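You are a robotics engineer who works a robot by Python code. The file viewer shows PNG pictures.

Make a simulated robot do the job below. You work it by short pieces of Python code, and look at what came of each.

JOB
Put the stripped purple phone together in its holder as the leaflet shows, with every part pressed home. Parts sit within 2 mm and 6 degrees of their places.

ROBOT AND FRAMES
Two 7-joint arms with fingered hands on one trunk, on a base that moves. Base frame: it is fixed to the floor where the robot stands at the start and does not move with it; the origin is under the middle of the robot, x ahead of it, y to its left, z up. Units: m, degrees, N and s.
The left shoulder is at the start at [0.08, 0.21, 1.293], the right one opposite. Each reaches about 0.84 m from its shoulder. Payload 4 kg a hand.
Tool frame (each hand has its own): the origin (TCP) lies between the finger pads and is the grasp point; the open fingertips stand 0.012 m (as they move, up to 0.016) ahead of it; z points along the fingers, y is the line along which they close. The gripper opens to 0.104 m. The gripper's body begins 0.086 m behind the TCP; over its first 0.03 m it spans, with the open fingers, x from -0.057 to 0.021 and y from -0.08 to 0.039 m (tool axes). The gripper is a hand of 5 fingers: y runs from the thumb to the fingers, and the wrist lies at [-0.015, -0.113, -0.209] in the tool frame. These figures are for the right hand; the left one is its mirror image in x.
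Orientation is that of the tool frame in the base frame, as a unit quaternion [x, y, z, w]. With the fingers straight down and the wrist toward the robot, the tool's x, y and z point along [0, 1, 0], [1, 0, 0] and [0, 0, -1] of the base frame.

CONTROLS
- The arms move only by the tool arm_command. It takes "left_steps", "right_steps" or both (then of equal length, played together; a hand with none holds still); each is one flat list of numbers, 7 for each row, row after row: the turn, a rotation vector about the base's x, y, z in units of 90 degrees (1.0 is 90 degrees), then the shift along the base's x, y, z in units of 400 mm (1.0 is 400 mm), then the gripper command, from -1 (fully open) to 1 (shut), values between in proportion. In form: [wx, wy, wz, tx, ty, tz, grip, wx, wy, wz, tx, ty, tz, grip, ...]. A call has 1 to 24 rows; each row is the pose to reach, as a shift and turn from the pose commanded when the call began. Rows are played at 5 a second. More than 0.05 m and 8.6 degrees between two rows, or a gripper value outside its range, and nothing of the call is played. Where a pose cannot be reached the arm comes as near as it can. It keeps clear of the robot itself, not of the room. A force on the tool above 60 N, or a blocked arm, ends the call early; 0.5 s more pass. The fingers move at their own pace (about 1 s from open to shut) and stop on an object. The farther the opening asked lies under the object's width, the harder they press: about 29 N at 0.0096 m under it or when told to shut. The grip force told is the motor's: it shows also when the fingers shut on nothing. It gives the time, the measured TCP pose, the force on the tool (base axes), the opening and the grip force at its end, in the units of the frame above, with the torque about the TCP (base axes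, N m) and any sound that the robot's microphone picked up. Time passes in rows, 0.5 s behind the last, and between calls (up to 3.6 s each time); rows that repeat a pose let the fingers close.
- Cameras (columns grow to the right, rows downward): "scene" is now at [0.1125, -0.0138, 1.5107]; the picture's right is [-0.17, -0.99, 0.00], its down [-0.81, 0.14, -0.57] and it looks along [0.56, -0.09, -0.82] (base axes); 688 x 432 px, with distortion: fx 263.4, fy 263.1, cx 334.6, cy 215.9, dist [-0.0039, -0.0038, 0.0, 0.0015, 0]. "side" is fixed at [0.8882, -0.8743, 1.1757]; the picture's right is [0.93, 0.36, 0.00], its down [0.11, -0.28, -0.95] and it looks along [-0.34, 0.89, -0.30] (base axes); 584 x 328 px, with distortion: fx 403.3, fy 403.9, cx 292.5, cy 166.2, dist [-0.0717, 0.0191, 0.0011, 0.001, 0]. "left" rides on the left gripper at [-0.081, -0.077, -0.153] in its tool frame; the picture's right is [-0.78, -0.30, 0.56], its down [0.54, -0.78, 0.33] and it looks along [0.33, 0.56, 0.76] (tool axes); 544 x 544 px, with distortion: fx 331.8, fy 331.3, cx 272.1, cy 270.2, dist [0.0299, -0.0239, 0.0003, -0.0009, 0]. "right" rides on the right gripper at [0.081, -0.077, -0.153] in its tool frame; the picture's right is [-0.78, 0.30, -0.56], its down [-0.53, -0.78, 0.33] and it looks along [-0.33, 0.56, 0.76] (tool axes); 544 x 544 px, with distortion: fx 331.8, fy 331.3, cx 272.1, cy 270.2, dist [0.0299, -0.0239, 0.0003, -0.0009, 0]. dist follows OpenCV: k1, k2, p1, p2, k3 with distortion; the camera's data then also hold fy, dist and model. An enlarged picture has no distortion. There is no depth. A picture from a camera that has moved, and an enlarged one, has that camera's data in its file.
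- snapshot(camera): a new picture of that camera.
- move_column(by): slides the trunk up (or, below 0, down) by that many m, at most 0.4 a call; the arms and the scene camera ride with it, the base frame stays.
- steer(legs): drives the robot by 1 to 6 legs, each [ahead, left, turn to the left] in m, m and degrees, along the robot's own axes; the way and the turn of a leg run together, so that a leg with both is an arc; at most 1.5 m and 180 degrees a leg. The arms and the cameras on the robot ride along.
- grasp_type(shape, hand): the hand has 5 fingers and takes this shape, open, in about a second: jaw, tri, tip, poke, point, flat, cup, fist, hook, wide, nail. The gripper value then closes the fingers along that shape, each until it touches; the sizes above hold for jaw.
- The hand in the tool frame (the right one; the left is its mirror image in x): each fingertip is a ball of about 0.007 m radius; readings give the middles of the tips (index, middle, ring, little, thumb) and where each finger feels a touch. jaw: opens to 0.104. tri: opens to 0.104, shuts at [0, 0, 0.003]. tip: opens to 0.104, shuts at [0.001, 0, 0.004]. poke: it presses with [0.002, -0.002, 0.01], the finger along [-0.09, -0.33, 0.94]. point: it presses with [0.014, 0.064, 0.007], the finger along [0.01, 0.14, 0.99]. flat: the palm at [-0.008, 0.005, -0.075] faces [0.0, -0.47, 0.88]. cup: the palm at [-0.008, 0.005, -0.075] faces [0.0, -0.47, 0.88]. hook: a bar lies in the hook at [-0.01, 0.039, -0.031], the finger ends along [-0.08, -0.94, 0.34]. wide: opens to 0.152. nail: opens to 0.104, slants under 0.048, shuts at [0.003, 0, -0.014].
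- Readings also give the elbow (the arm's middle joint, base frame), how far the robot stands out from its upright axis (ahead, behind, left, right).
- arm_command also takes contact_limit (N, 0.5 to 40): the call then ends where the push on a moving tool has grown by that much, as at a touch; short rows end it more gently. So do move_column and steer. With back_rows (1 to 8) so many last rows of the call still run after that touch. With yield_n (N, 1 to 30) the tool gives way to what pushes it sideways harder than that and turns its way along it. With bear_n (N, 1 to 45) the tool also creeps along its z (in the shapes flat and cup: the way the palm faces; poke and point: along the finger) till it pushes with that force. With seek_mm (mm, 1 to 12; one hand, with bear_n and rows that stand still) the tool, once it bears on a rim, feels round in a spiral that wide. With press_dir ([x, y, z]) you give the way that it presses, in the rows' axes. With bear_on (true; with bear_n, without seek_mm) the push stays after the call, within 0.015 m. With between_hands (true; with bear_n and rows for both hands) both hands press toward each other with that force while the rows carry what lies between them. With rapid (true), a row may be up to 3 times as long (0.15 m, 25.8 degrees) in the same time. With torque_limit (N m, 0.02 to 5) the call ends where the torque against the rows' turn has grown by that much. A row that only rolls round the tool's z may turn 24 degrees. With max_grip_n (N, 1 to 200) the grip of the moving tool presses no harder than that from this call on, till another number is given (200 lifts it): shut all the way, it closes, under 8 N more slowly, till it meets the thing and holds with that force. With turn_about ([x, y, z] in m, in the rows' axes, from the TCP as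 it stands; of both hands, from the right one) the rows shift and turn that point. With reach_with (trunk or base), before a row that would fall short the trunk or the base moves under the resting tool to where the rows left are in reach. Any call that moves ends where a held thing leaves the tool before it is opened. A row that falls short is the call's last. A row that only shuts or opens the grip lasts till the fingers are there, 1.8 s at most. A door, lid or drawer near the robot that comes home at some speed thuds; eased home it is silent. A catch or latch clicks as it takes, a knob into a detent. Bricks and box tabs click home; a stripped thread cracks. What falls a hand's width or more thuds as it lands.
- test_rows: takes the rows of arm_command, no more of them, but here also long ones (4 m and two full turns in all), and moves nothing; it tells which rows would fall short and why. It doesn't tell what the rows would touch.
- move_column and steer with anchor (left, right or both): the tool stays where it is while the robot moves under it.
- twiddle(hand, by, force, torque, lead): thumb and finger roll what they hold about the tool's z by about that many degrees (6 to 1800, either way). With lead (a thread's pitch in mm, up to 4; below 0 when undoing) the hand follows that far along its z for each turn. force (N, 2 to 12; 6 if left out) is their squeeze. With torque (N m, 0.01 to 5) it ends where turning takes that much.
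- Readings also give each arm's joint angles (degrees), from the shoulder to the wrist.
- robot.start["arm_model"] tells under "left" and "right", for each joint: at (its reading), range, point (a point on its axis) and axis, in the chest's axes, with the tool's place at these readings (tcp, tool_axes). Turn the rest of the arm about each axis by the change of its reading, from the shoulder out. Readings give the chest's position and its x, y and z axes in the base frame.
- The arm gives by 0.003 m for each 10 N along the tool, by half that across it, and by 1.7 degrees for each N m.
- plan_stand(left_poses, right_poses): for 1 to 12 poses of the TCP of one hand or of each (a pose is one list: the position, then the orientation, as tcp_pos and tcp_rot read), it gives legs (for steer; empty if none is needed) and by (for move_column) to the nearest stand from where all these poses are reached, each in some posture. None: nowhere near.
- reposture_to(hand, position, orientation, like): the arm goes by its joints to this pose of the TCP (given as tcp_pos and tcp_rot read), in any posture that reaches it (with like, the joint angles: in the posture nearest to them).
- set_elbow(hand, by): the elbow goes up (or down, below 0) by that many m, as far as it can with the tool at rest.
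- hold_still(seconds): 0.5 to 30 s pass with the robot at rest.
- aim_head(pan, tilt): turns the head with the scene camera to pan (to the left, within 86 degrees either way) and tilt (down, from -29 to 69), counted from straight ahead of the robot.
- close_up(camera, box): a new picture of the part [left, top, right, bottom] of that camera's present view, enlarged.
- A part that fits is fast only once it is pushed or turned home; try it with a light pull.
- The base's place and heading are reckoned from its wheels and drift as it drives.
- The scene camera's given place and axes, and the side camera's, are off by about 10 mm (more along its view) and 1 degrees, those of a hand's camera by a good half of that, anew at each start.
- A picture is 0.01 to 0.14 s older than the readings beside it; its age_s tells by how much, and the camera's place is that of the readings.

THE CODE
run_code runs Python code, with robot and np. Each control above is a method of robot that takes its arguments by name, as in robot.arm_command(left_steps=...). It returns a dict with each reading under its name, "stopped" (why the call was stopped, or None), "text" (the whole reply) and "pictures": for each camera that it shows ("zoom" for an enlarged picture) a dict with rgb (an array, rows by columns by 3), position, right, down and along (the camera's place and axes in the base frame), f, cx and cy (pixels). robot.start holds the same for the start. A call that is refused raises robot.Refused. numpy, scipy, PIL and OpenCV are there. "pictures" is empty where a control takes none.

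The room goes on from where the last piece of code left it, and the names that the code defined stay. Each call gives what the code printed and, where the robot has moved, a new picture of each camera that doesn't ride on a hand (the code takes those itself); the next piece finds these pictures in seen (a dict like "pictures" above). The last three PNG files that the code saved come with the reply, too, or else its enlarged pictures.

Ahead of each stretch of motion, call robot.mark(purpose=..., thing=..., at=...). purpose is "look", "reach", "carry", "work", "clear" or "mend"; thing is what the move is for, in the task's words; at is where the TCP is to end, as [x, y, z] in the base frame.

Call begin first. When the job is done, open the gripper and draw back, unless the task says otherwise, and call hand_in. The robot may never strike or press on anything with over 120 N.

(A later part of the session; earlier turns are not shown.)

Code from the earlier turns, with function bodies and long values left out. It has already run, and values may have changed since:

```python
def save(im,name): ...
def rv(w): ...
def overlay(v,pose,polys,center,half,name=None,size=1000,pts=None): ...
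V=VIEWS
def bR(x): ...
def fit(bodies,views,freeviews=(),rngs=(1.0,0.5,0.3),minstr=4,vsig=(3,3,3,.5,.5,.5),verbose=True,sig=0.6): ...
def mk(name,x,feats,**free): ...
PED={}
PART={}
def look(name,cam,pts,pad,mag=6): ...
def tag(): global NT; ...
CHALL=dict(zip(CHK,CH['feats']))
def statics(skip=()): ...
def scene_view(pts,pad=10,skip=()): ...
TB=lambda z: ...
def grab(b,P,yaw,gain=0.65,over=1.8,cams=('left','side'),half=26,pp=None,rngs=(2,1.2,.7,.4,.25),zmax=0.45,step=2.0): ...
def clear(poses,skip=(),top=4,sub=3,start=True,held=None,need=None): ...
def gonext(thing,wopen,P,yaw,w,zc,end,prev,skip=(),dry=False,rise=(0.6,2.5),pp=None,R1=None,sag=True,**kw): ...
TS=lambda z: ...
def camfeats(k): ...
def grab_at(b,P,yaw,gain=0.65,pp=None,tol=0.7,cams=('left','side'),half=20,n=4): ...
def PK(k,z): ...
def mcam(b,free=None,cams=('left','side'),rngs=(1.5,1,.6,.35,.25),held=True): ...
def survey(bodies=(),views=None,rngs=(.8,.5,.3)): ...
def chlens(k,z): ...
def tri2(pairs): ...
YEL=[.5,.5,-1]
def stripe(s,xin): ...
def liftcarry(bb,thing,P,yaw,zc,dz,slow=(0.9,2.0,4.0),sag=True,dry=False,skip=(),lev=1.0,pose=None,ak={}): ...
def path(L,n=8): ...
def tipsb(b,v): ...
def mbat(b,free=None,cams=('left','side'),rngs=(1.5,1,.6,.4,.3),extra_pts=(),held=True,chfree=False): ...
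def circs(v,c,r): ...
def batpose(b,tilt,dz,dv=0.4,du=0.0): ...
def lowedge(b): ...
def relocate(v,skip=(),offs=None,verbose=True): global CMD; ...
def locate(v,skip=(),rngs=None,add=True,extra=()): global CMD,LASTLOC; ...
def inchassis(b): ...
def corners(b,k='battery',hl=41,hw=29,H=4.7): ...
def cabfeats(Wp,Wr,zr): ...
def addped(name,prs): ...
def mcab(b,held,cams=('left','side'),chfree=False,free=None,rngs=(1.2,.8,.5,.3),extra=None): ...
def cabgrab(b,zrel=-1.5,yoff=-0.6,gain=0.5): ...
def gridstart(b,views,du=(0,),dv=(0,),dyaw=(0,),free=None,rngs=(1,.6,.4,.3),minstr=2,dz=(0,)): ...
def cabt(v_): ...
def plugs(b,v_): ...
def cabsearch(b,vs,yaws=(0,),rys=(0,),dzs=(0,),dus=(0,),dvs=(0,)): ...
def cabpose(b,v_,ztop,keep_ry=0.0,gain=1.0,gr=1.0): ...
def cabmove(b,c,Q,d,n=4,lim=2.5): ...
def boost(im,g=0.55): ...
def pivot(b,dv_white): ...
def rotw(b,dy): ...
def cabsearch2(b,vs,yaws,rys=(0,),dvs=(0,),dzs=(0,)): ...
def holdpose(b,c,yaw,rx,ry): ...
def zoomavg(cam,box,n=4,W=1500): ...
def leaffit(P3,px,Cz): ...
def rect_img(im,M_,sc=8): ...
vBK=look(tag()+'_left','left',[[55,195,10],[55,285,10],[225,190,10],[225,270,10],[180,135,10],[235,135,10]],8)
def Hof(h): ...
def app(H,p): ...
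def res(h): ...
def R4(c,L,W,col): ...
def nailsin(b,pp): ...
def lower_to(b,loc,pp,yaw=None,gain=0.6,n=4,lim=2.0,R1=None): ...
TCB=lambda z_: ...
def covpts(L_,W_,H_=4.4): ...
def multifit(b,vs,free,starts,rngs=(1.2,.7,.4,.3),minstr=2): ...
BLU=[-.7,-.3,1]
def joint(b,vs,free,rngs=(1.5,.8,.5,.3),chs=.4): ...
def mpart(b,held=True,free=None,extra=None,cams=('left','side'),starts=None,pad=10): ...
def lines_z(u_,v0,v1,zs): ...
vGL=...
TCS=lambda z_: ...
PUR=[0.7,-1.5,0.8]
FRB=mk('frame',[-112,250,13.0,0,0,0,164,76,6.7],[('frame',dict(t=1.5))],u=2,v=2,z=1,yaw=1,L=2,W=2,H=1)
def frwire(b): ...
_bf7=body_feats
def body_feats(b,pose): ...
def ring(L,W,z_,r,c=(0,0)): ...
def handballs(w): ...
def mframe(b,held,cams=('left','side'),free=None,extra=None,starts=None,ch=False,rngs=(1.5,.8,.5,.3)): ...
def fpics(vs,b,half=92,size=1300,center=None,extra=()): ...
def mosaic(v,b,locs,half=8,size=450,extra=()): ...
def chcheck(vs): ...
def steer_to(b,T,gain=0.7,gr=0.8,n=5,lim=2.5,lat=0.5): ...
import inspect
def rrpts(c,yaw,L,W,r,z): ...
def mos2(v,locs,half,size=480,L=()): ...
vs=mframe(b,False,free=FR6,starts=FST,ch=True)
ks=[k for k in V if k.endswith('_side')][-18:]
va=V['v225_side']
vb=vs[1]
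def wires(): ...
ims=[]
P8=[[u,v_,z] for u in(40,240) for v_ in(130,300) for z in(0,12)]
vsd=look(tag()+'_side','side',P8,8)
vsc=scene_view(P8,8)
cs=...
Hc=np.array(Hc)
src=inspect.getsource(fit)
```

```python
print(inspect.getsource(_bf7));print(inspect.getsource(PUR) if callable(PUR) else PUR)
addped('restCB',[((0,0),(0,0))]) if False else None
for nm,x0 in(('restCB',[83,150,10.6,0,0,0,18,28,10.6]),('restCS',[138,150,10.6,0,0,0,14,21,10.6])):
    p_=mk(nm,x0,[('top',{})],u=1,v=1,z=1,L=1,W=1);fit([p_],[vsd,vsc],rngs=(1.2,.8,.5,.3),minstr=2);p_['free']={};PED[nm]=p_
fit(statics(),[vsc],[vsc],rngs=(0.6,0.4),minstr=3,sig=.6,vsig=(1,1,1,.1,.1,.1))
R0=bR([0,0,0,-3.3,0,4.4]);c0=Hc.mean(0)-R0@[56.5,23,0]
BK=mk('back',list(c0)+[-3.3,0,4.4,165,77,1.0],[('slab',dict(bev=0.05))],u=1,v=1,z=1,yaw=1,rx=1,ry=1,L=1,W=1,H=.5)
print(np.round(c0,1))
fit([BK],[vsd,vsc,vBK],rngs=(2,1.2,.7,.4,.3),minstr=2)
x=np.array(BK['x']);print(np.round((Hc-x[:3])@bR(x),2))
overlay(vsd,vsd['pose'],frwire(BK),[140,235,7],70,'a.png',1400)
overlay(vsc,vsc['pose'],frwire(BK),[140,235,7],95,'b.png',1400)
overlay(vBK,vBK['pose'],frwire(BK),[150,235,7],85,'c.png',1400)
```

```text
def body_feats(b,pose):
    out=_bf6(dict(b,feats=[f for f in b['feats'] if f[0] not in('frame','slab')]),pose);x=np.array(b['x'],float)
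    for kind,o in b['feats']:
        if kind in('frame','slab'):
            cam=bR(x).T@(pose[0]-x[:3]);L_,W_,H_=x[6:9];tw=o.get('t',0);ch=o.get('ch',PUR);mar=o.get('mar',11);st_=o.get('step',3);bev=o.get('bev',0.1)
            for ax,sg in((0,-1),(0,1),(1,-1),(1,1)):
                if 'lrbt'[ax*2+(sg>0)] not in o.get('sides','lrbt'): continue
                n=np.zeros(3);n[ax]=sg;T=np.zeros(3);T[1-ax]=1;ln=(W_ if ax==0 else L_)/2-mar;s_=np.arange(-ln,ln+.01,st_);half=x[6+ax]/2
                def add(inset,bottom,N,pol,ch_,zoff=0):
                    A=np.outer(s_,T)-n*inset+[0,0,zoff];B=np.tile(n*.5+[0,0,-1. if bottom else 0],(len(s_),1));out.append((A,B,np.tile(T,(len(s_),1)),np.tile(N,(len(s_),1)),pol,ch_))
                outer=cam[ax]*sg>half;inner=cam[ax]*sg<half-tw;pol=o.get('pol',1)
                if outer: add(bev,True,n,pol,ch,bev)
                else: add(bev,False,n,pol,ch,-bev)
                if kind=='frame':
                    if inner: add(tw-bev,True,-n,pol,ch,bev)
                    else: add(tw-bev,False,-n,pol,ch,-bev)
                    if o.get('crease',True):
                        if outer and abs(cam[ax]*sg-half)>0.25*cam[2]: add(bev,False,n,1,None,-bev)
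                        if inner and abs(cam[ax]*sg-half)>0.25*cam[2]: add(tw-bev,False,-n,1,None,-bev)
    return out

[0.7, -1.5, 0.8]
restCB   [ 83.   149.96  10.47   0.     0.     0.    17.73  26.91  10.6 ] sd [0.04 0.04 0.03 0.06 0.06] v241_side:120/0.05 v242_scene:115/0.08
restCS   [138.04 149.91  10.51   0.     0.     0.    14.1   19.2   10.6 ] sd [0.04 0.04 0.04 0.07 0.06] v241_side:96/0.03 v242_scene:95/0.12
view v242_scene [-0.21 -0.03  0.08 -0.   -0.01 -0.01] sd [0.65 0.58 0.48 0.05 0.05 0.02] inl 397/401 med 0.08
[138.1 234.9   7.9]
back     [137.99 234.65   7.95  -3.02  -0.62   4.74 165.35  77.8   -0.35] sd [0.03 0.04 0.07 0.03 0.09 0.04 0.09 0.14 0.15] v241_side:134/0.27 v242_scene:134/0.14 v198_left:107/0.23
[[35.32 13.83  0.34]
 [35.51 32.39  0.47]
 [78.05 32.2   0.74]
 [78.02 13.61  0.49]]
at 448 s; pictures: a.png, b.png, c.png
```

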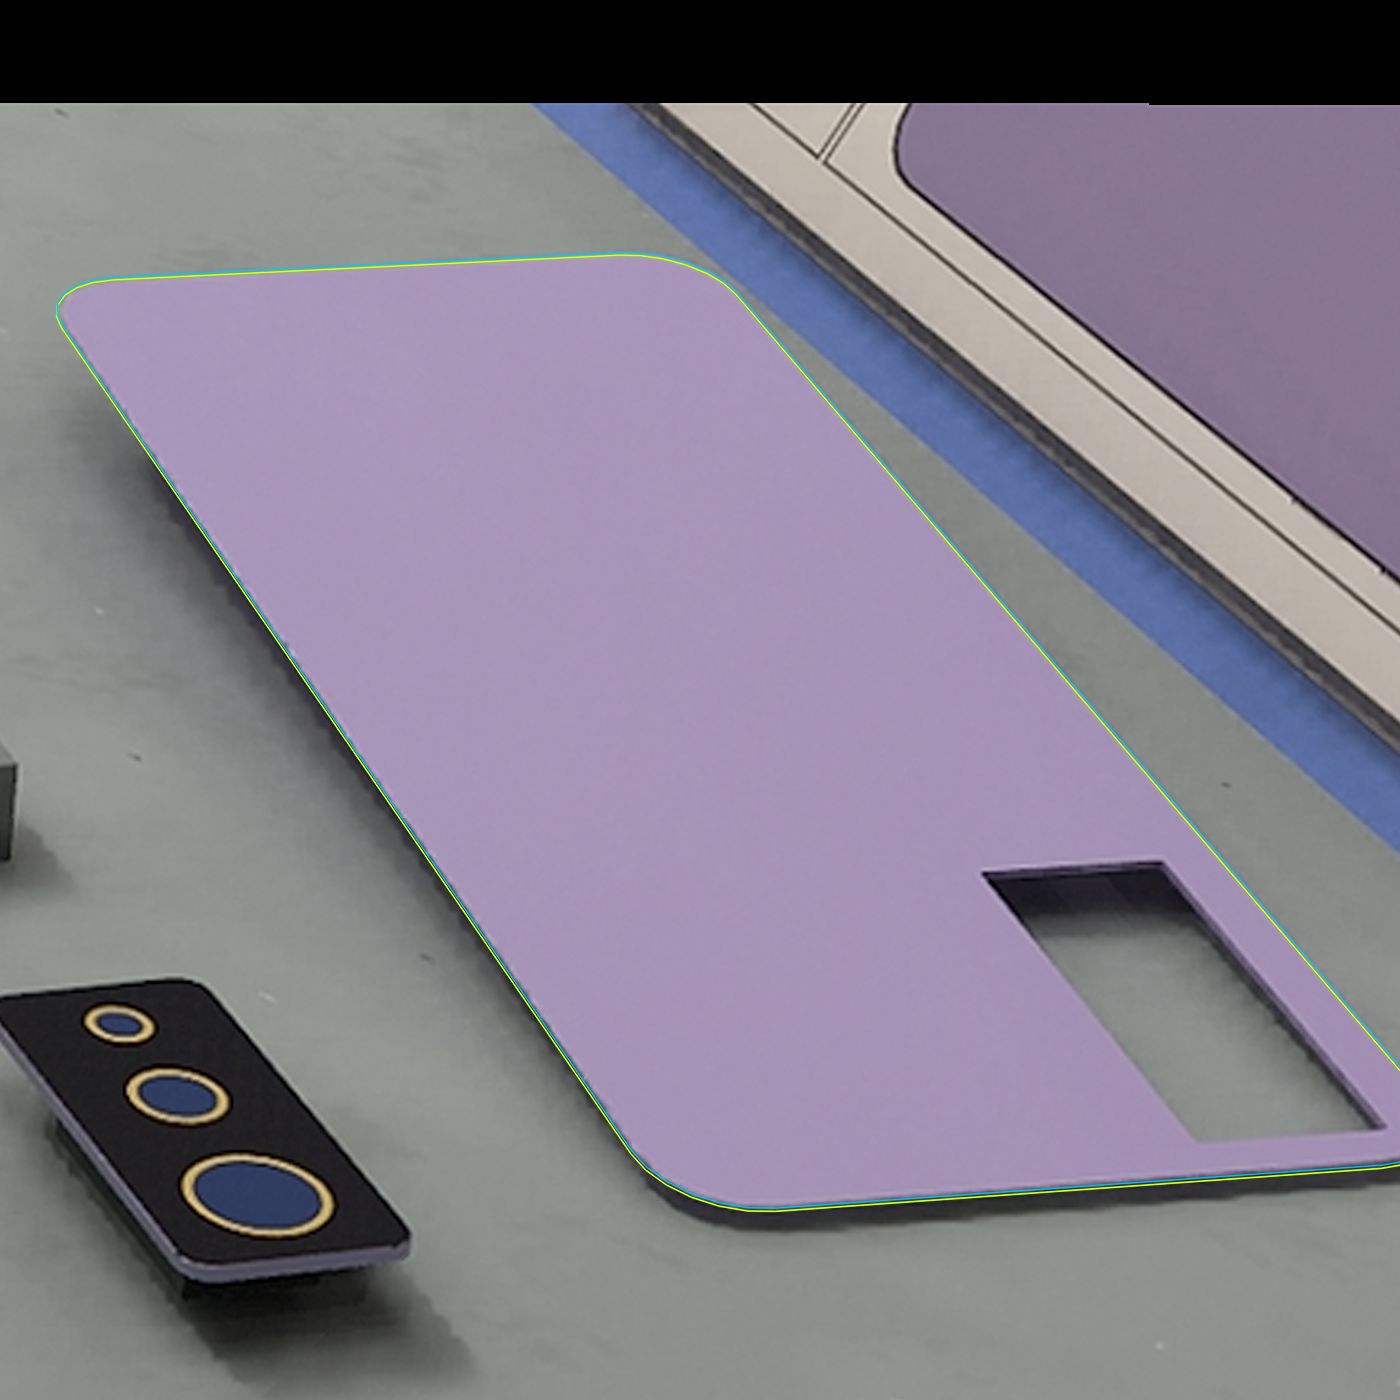

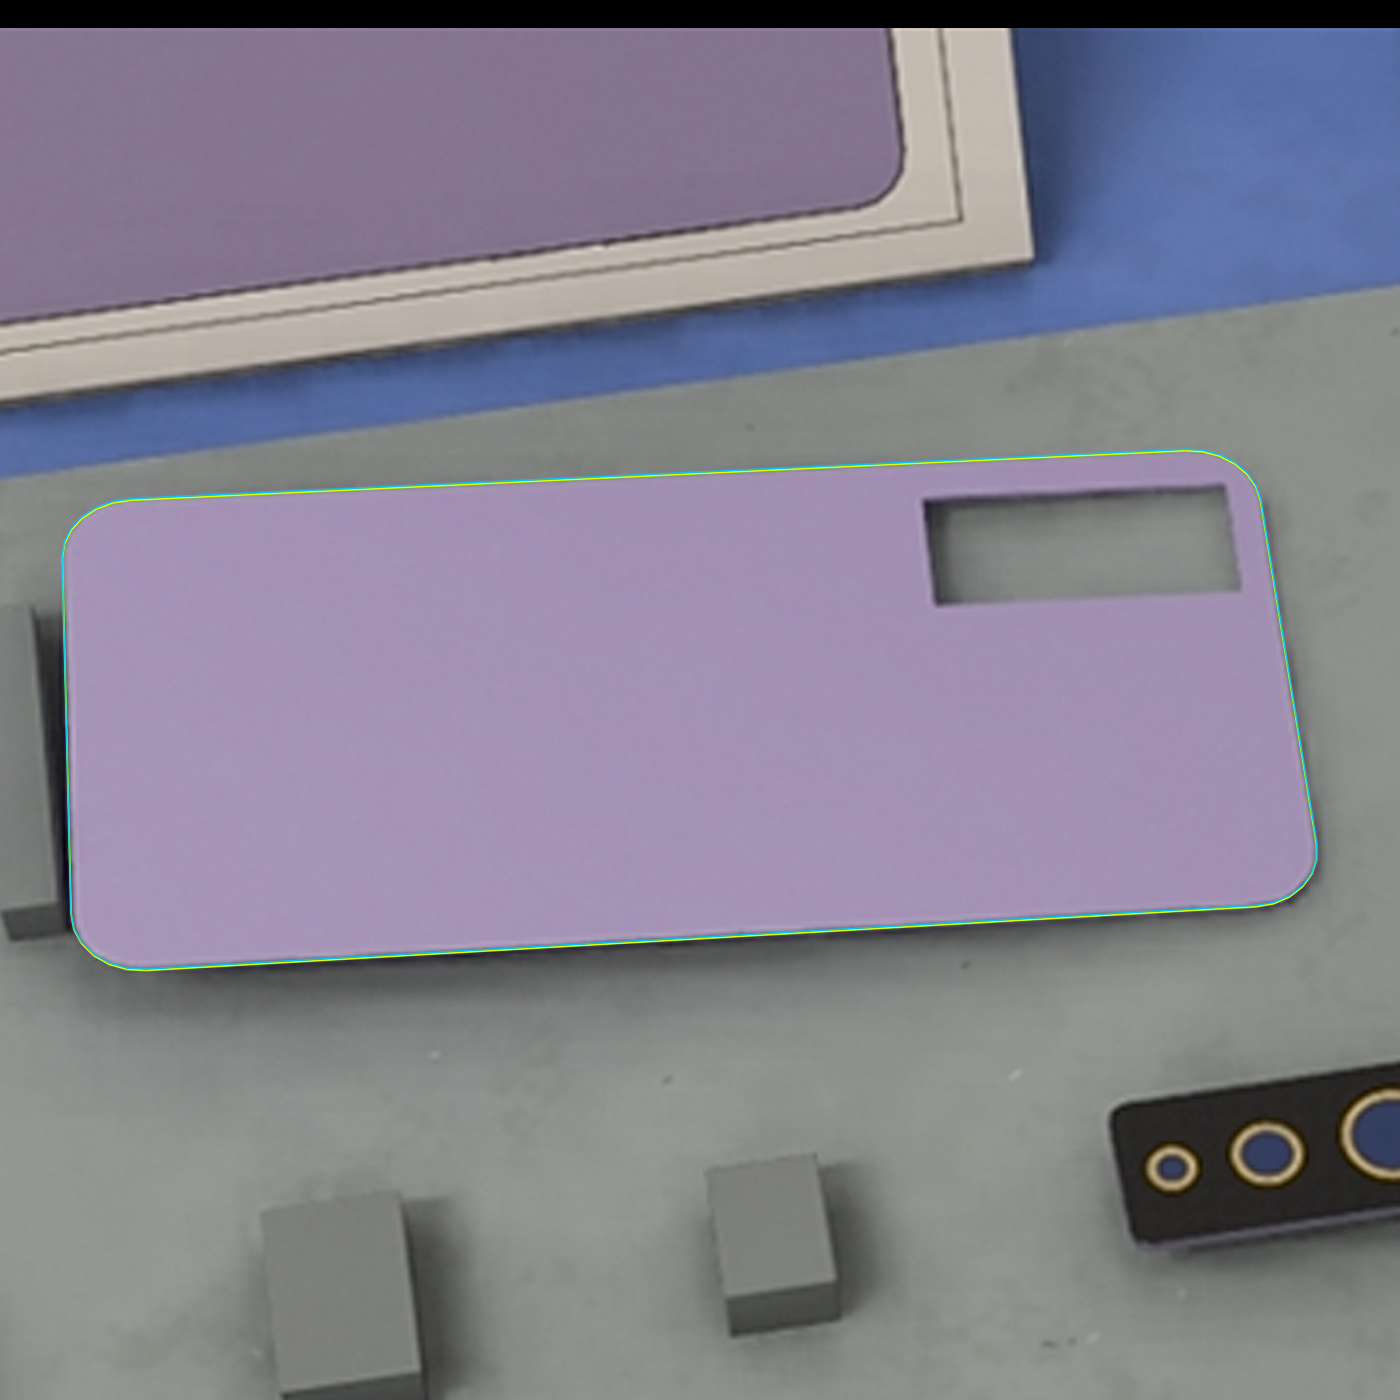

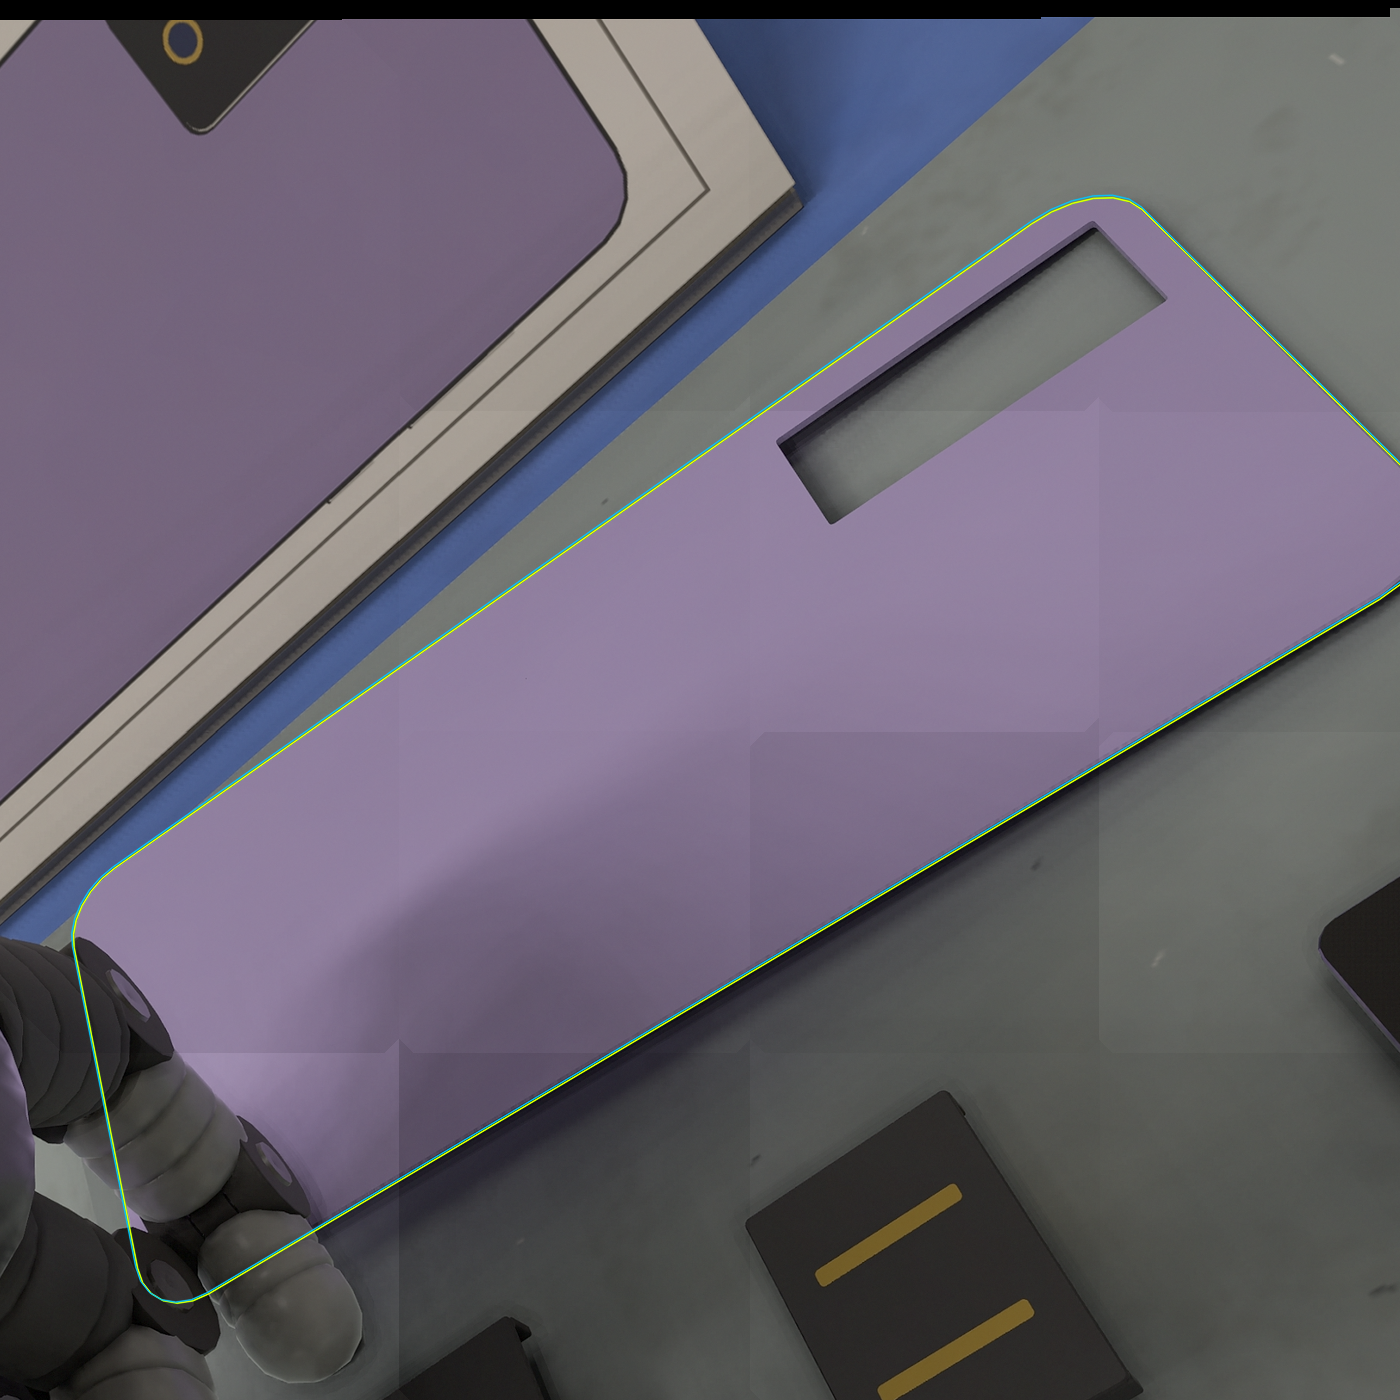

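```python
BK['x'][6:9]=[165,77,0.8];BK['free']=dict(u=1,v=1,z=1,yaw=1,rx=1,ry=1)
fit([BK],[vsd,vsc],rngs=(.7,.4,.3),minstr=2)
x=np.array(BK['x']);print(np.round((Hc-x[:3])@bR(x),2))
def W_(l): return x[:3]+bR(x)@np.array(l,float)
save(mos2(vsd,[W_(l) for l in([78,-34,0],[80,30,0],[36,24,0],[0,-38,0],[-40,-38,0],[-78,-34,0])],9),'a.png')
save(mos2(vBK,[W_(l) for l in([78,-34,0],[78,32,0],[36,24,0],[0,-38,0],[-30,-38,0],[50,-38,0])],9),'b.png')
overlay(vGL,vGL['pose'],[],[190,190,7],70,'c.png',1400)
```

```text
back     [138.02 234.63   8.57  -3.22  -0.5    4.47 165.    77.     0.8 ] sd [0.05 0.05 0.05 0.04 0.04 0.03] v241_side:134/0.13 v242_scene:134/0.17
[[35.29 13.97 -0.47]
 [35.43 32.53 -0.38]
 [77.96 32.48 -0.31]
 [78.   13.9  -0.51]]
at 448 s; pictures: a.png, b.png, c.png
```

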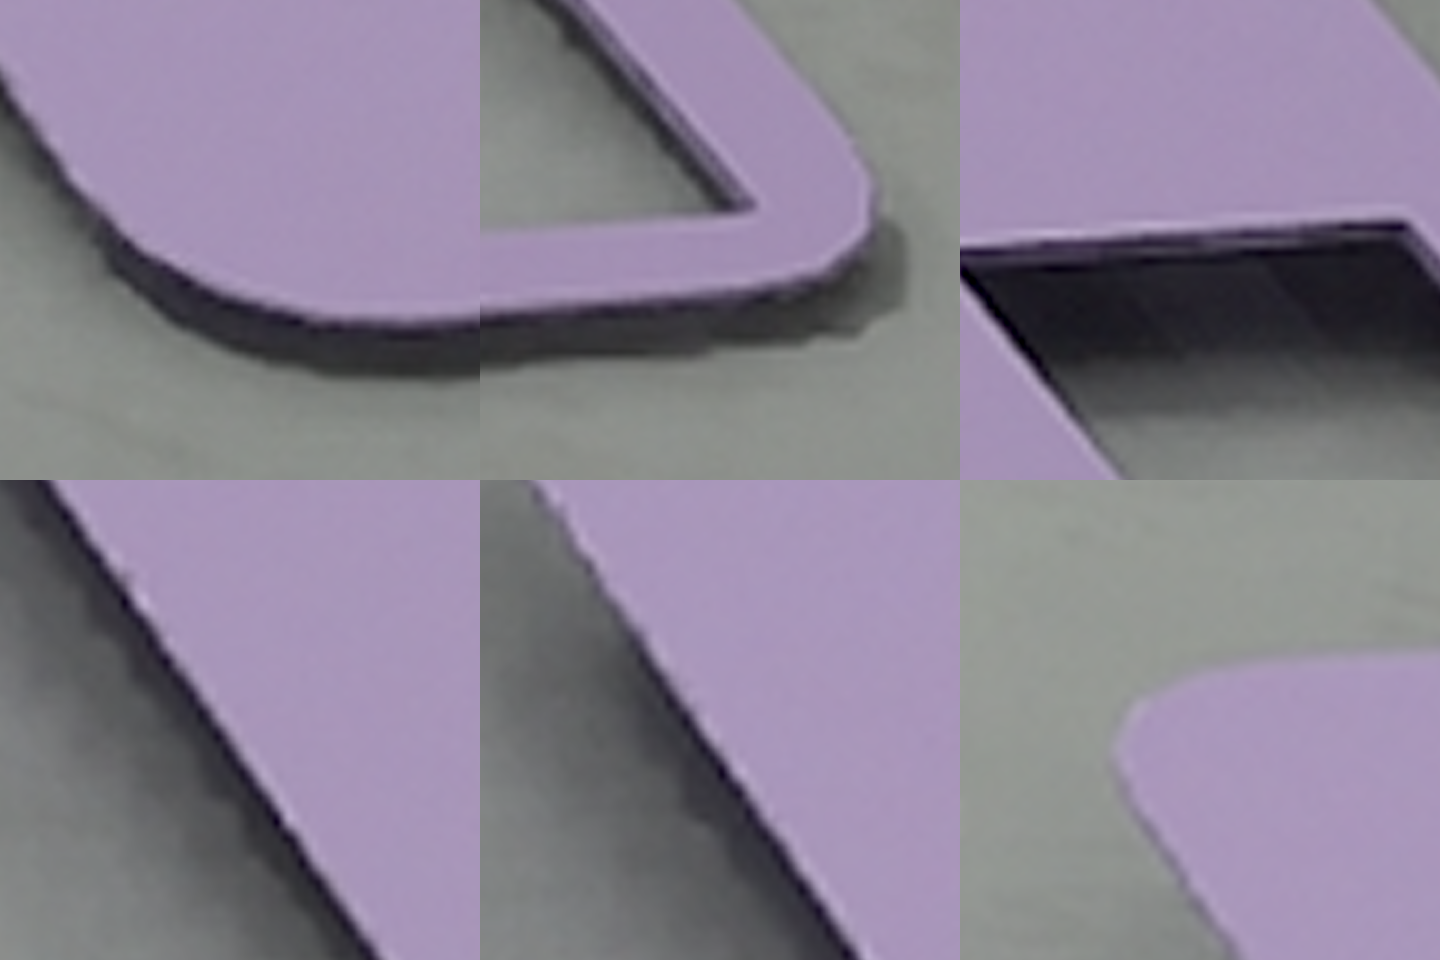

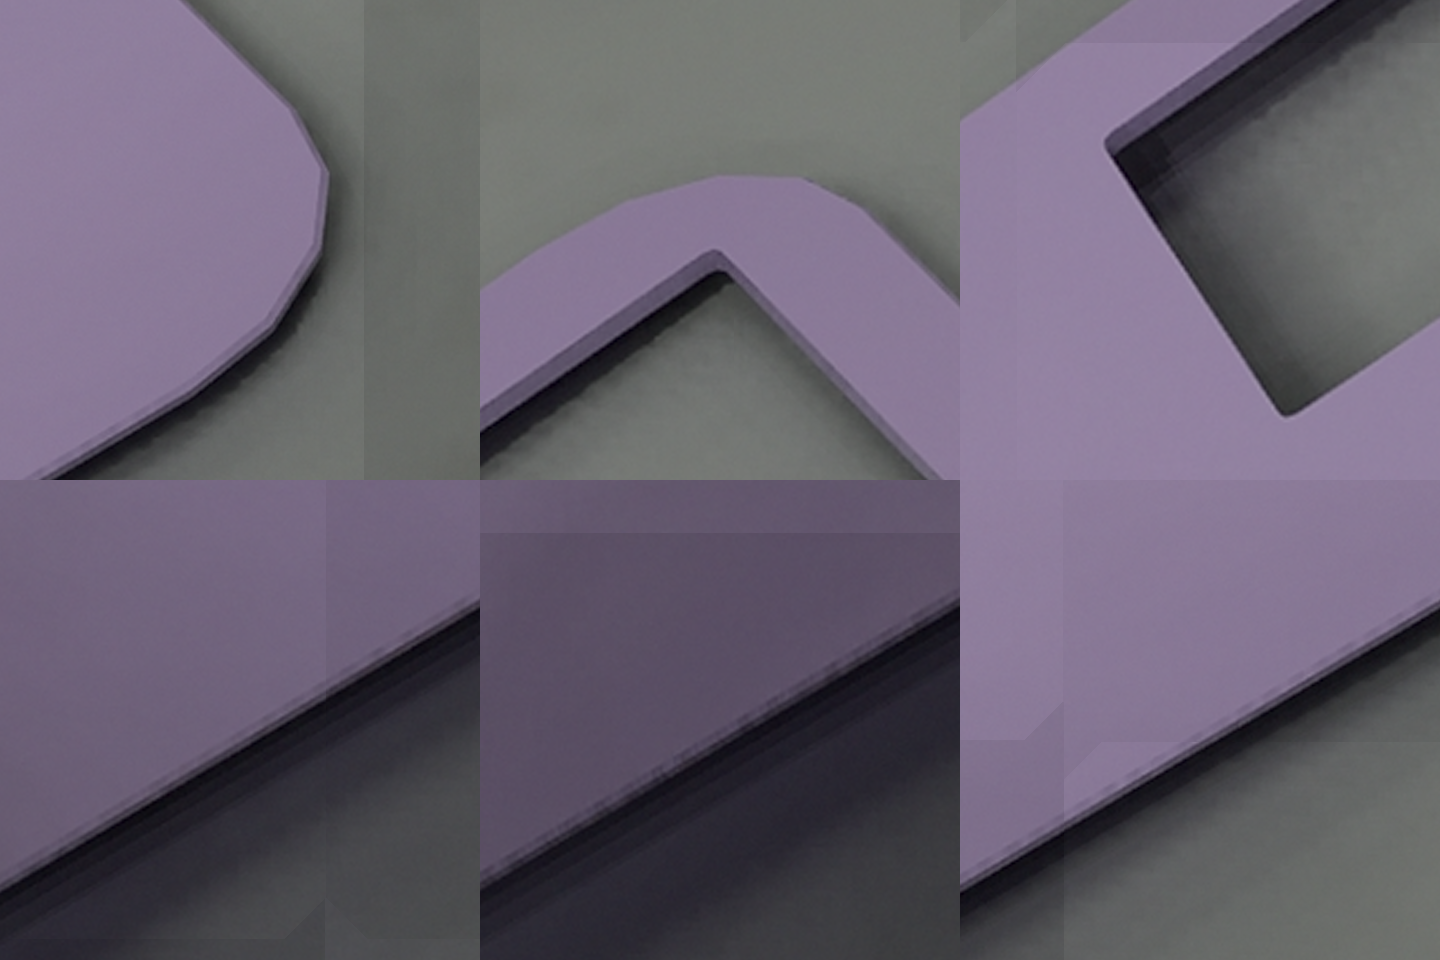

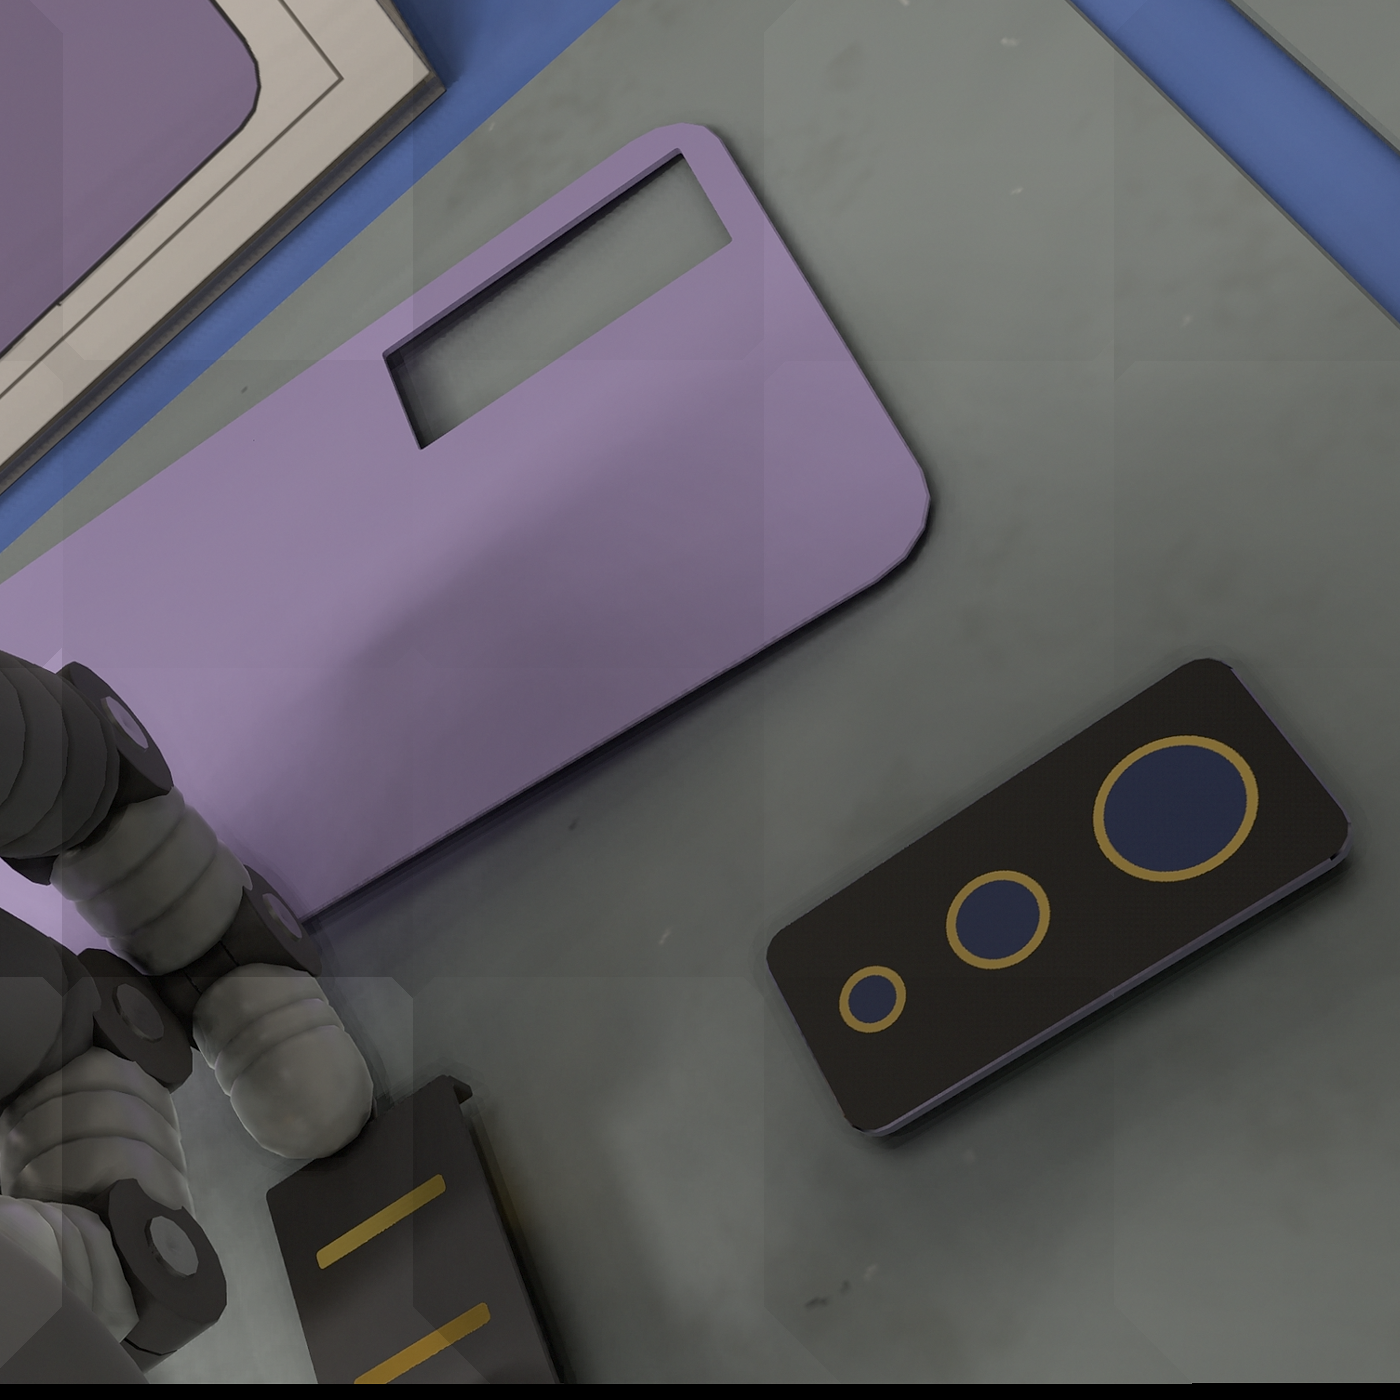

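```python
overlay(vsd,vsd['pose'],[],[205,150,9],22,'a.png',1000)
overlay(vsc,vsc['pose'],[],[205,150,9],32,'b.png',1000)
overlay(vGL,vGL['pose'],[],[205,150,9],32,'c.png',1000)
print(YEL,BLU,[f for k,f in CHALL.items() if k in('lb_cam1','lw_cam1','lb_cam2','lb_cam3')])
```

```text
[0.5, 0.5, -1] [-0.7, -0.3, 1] [('circ', {'D': 5.37, 'c': [69.47, 23.03, 4.949999999999999], 'pol': 1, 'ch': [-0.7, -0.3, 1], 'n': 32}), ('circ', {'D': 6.2292, 'c': [69.47, 23.03, 4.949999999999999], 'pol': 1, 'n': 32, 'near': True}), ('circ', {'D': 3.98, 'c': [53, 23.03, 4.949999999999999], 'pol': 1, 'ch': [-0.7, -0.3, 1], 'n': 32}), ('circ', {'D': 3.2, 'c': [40.5, 23.03, 4.349999999999998], 'pol': 1, 'ch': [-0.7, -0.3, 1], 'n': 32})]
at 448 s; pictures: a.png, b.png, c.png
```

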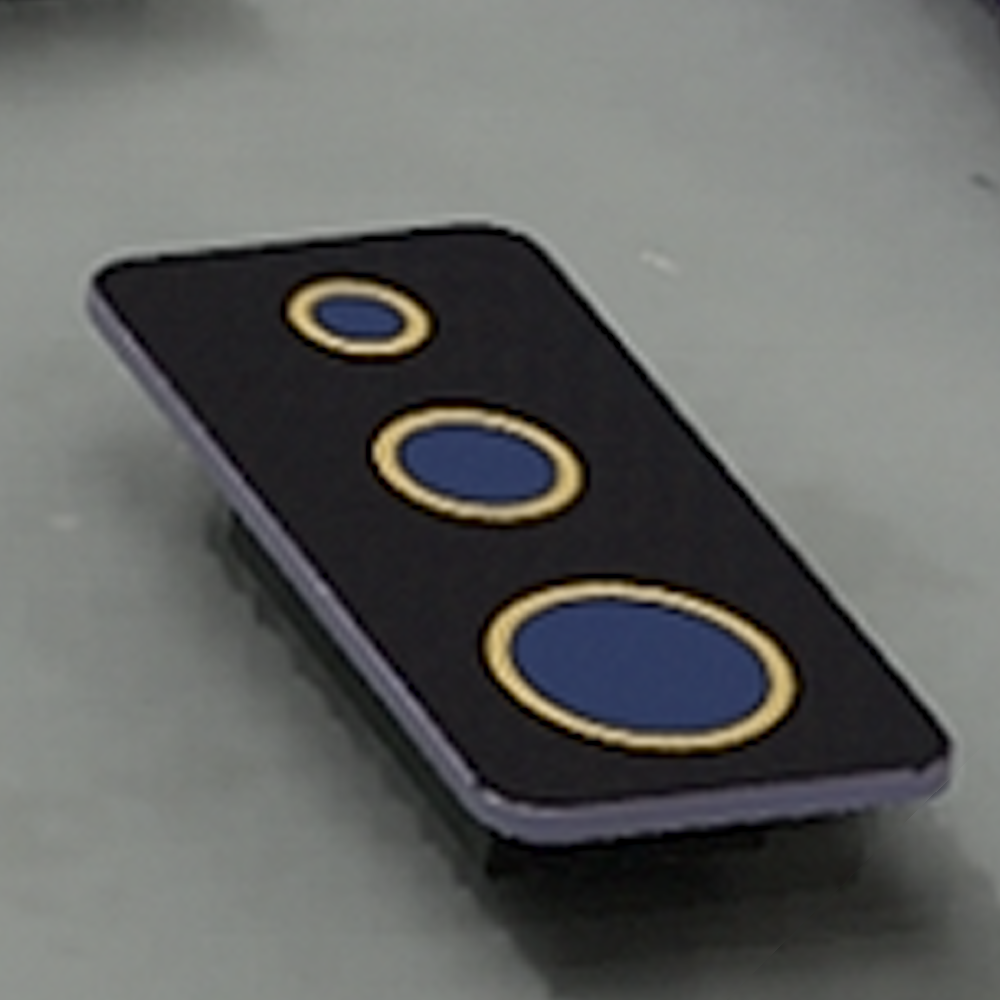

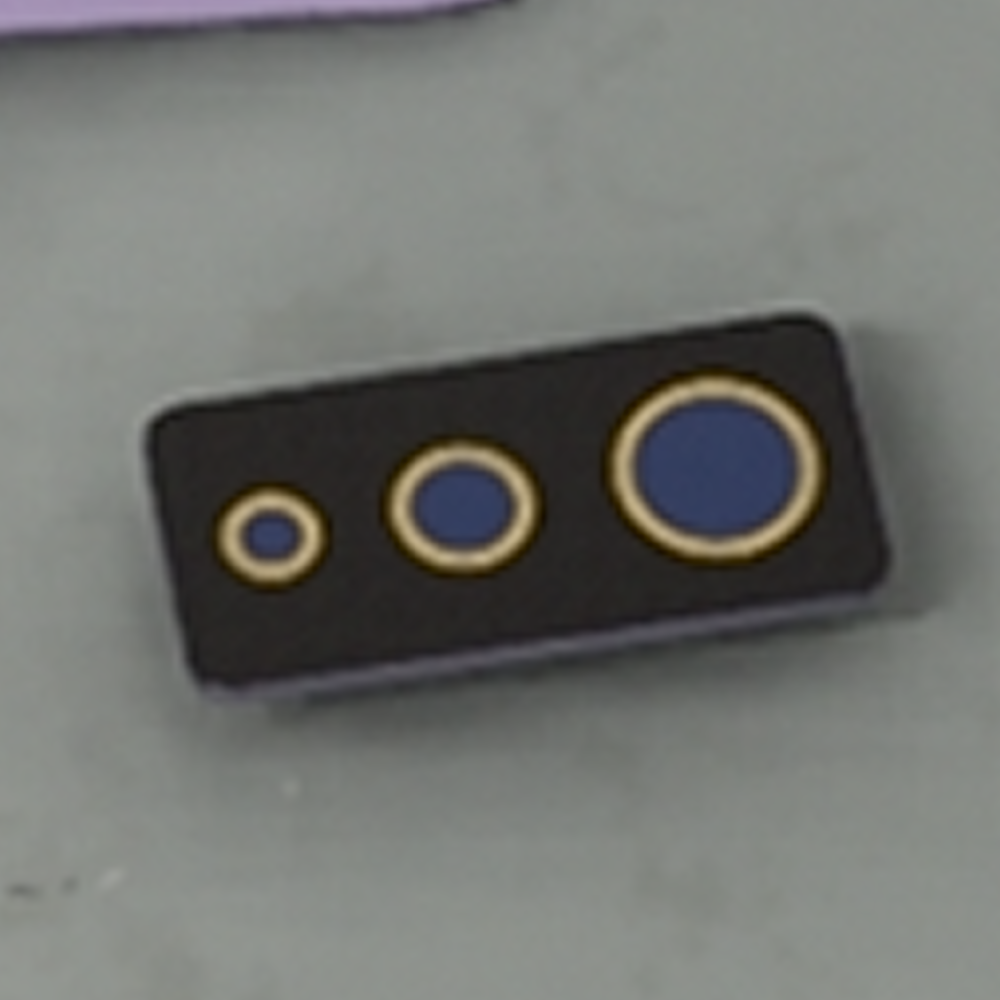

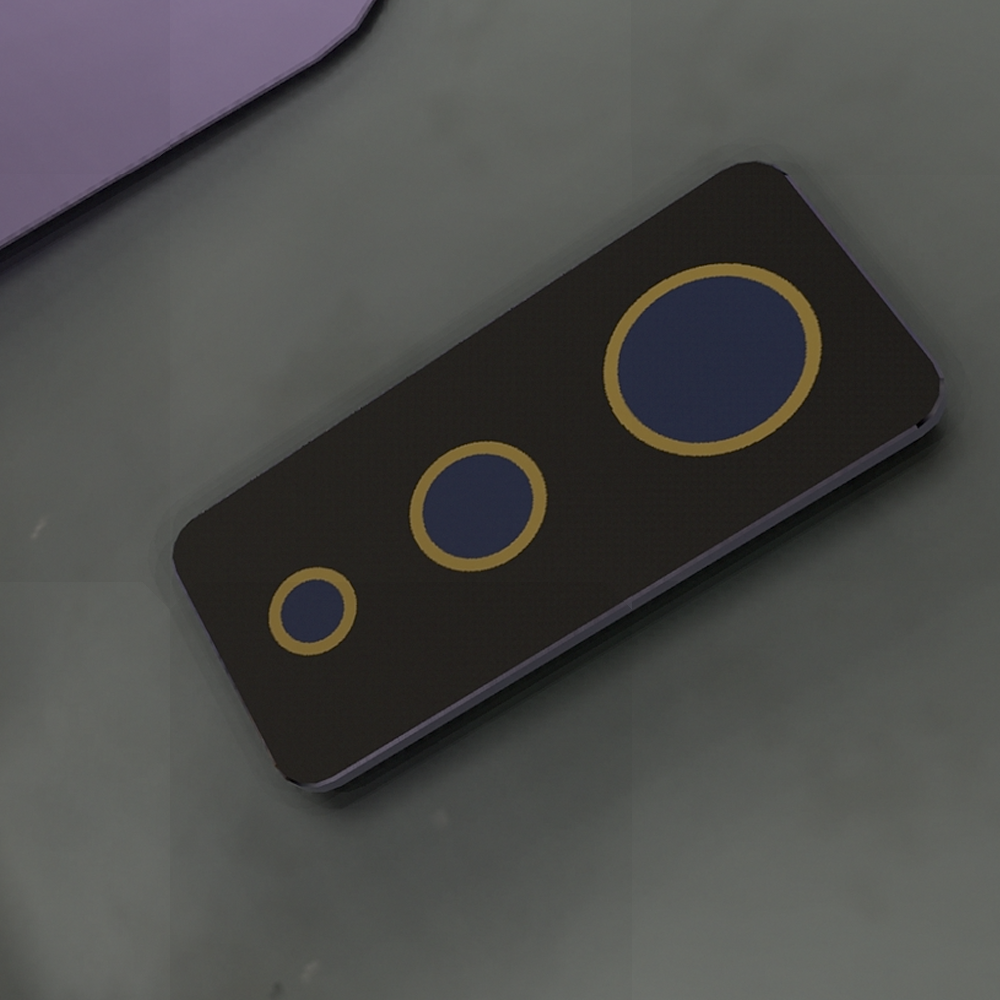

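```python
rg=[((360,317),(271,537),(312,611)),((478,463),(463,506),(478,506)),((640,665),(716,467),(712,359))]
RC=[]
for a,c,d in rg:
    X,e=tri2([(vsd,a),(vsc,c)]);X3,e3=tri2([(vsd,a),(vsc,c),(vGL,d)]);print(np.round(X,2),np.round(e,2),np.round(X3,2),np.round(e3,2));RC.append(X)
RC=np.array(RC)
RD=[]
for c_,D in zip(RC,(6.4,9.3,13.4)):
    t=mk('ring',list(c_)+[0,0,0,D,D,0],[('disc',dict(pol=1,ch=YEL))],u=.5,v=.5,z=.5,L=.5,W=.5);fit([t],[vsd,vsc],rngs=(.5,.3,.2),minstr=2);RD.append(t['x'])
RD=np.array(RD);d_=RD[2,:3]-RD[0,:3];yw=np.degrees(np.arctan2(d_[1],d_[0]));print(yw,np.linalg.norm(d_),np.linalg.norm(RD[1,:3]-RD[0,:3]))
zt=RD[:,2].mean();c0=RD[0,:3]+d_/np.linalg.norm(d_)*16.25;c0[2]=zt
GL=mk('glass',list(c0)+[yw,0,0,46,22,1.8],[('sil',dict(pol=-1,mar=3.5,nobot=True))],u=.5,v=.5,L=1,W=1)
GL['feats']=[('top',dict(pol=-1,mar=3.5,step=1))]
fit([GL],[vsd,vsc],rngs=(.8,.5,.3),minstr=2)
x=np.array(GL['x']);print(np.round((RD[:,:3]-x[:3])@bR(x),2))
```

```text
[190.09 149.89   9.28] [0.17 0.17] [190.54 149.93   9.43] [0.19 0.55 0.66]
[202.57 149.92   9.33] [0.12 0.12] [203.07 149.91   9.56] [0.16 0.58 0.68]
[219.06 149.93   9.33] [0.11 0.11] [219.61 149.84   9.65] [0.11 0.63 0.7 ]
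ring     [190.08 149.9    9.36   0.     0.     0.     6.6    6.28   0.  ] sd [0.07 0.07 0.06 0.12 0.13] v241_side:39/0.19 v242_scene:40/0.25
ring     [202.52 149.9    9.36   0.     0.     0.     9.5    9.13   0.  ] sd [0.07 0.07 0.06 0.12 0.14] v241_side:35/0.20 v242_scene:40/0.23
ring     [219.04 149.96   9.37   0.     0.     0.    13.43  13.07   0.  ] sd [0.07 0.07 0.07 0.12 0.12] v241_side:40/0.14 v242_scene:35/0.33
0.12731742435666715 28.962076913502674 12.447569529730945
glass    [206.   149.95   9.36   0.13   0.     0.    45.55  21.46   1.8 ] sd [0.04 0.02 0.08 0.05] v241_side:108/0.13 v242_scene:108/0.25
[[-15.92  -0.02  -0.01]
 [ -3.48  -0.05   0.  ]
 [ 13.04  -0.02   0.01]]
at 448 s; pictures: none, as the robot has not moved
```

```python
GL['x'][0]=206.03;GL['x'][3]=0.1;GL['x'][6:9]=[45.8,21.8,1.6]
def ringfeats(Do,Di): return [('circ',dict(D=D,c=[u,0,0],pol=1,ch=YEL,n=32)) for u,D in zip((-16,-3.5,13),Do)]+[('circ',dict(D=D,c=[u,0,0],pol=-1,ch=YEL,n=32,near=True)) for u,D in zip((-16,-3.5,13),Di)]
GL['feats']=ringfeats((6.2,9.0,13.2),(4.4,7.2,11.4));GL['free']={}
BK['x'][2]=8.3;BK['x'][8]=0.6
BK['feats']=[('slab',dict(bev=0.1)),('rect',dict(c=np.array([56.55,23.05,0]),L=42.6,W=18.5,pol=-1,ch=PUR,step=1.5,mar=1.0,sides='b'))]
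fit([BK],[vsd,vsc],rngs=(.7,.4,.3),minstr=2)
for v_ in(vGL,vBK):
    v_['occ']=v_.get('occ',[])
    fit([dict(GL,free={}),dict(BK,free={})],[v_],[v_],rngs=(1.5,.8,.5,.3),minstr=2,vsig=(1.5,1.5,1.5,.2,.2,.2))
x=np.array(GL['x'])
for u,D,pol in zip((-16,-3.5,13)*2,(6.2,9.0,13.2,4.4,7.2,11.4),(1,1,1,-1,-1,-1)):
    t=mk('ring',list(x[:3]+bR(x)@[u,0,0])+[0,0,0,D,D,0],[('disc',dict(pol=pol,ch=YEL))],u=.5,v=.5,L=.5,W=.5);fit([t],[vGL],rngs=(.4,.25,.2),minstr=2)
L=frwire(BK)+[(np.array([[1,1,0],[-1,1,0],[-1,-1,0],[1,-1,0],[1,1,0]])*[21.3,9.25,0]@bR(BK['x']).T+np.array(BK['x'][:3])+bR(BK['x'])@[56.55,23.05,0],(255,0,0))]
GL['rad']=2.6
overlay(vGL,vGL['pose'],L+frwire(GL),[195,200,7],62,'c.png',1500)
```

```text
back     [138.06 234.54   8.5   -3.24  -0.23   4.59 165.    77.     0.6 ] sd [0.06 0.05 0.05 0.03 0.04 0.03] v241_side:162/0.11 v242_scene:162/0.17
view v211_left [-1.22  0.33  1.08 -0.4  -0.08  0.01] sd [0.08 0.03 0.1  0.02 0.02 0.01] inl 214/289 med 0.48
view v198_left [-0.36 -0.38  0.48  0.05 -0.07  0.  ] sd [0.06 0.04 0.15 0.03 0.02 0.01] inl 203/302 med 0.59
ring     [190.   149.89   9.36   0.     0.     0.     6.09   6.08   0.  ] sd [0.01 0.01 0.03 0.03] v211_left:40/0.13
ring     [202.54 149.98   9.36   0.     0.     0.     8.89   8.87   0.  ] sd [0.01 0.01 0.03 0.03] v211_left:40/0.04
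ring     [219.15 150.01   9.36   0.     0.     0.    12.94  12.9    0.  ] sd [0.01 0.01 0.02 0.03] v211_left:40/0.06
ring     [190.   149.9    9.36   0.     0.     0.     4.39   4.38   0.  ] sd [0.01 0.01 0.03 0.03] v211_left:40/0.04
ring     [202.54 149.97   9.36   0.     0.     0.     7.19   7.16   0.  ] sd [0.01 0.01 0.03 0.03] v211_left:40/0.05
ring     [219.16 150.01   9.36   0.     0.     0.    11.23  11.18   0.  ] sd [0.01 0.01 0.02 0.03] v211_left:40/0.05
at 448 s; pictures: c.png
```

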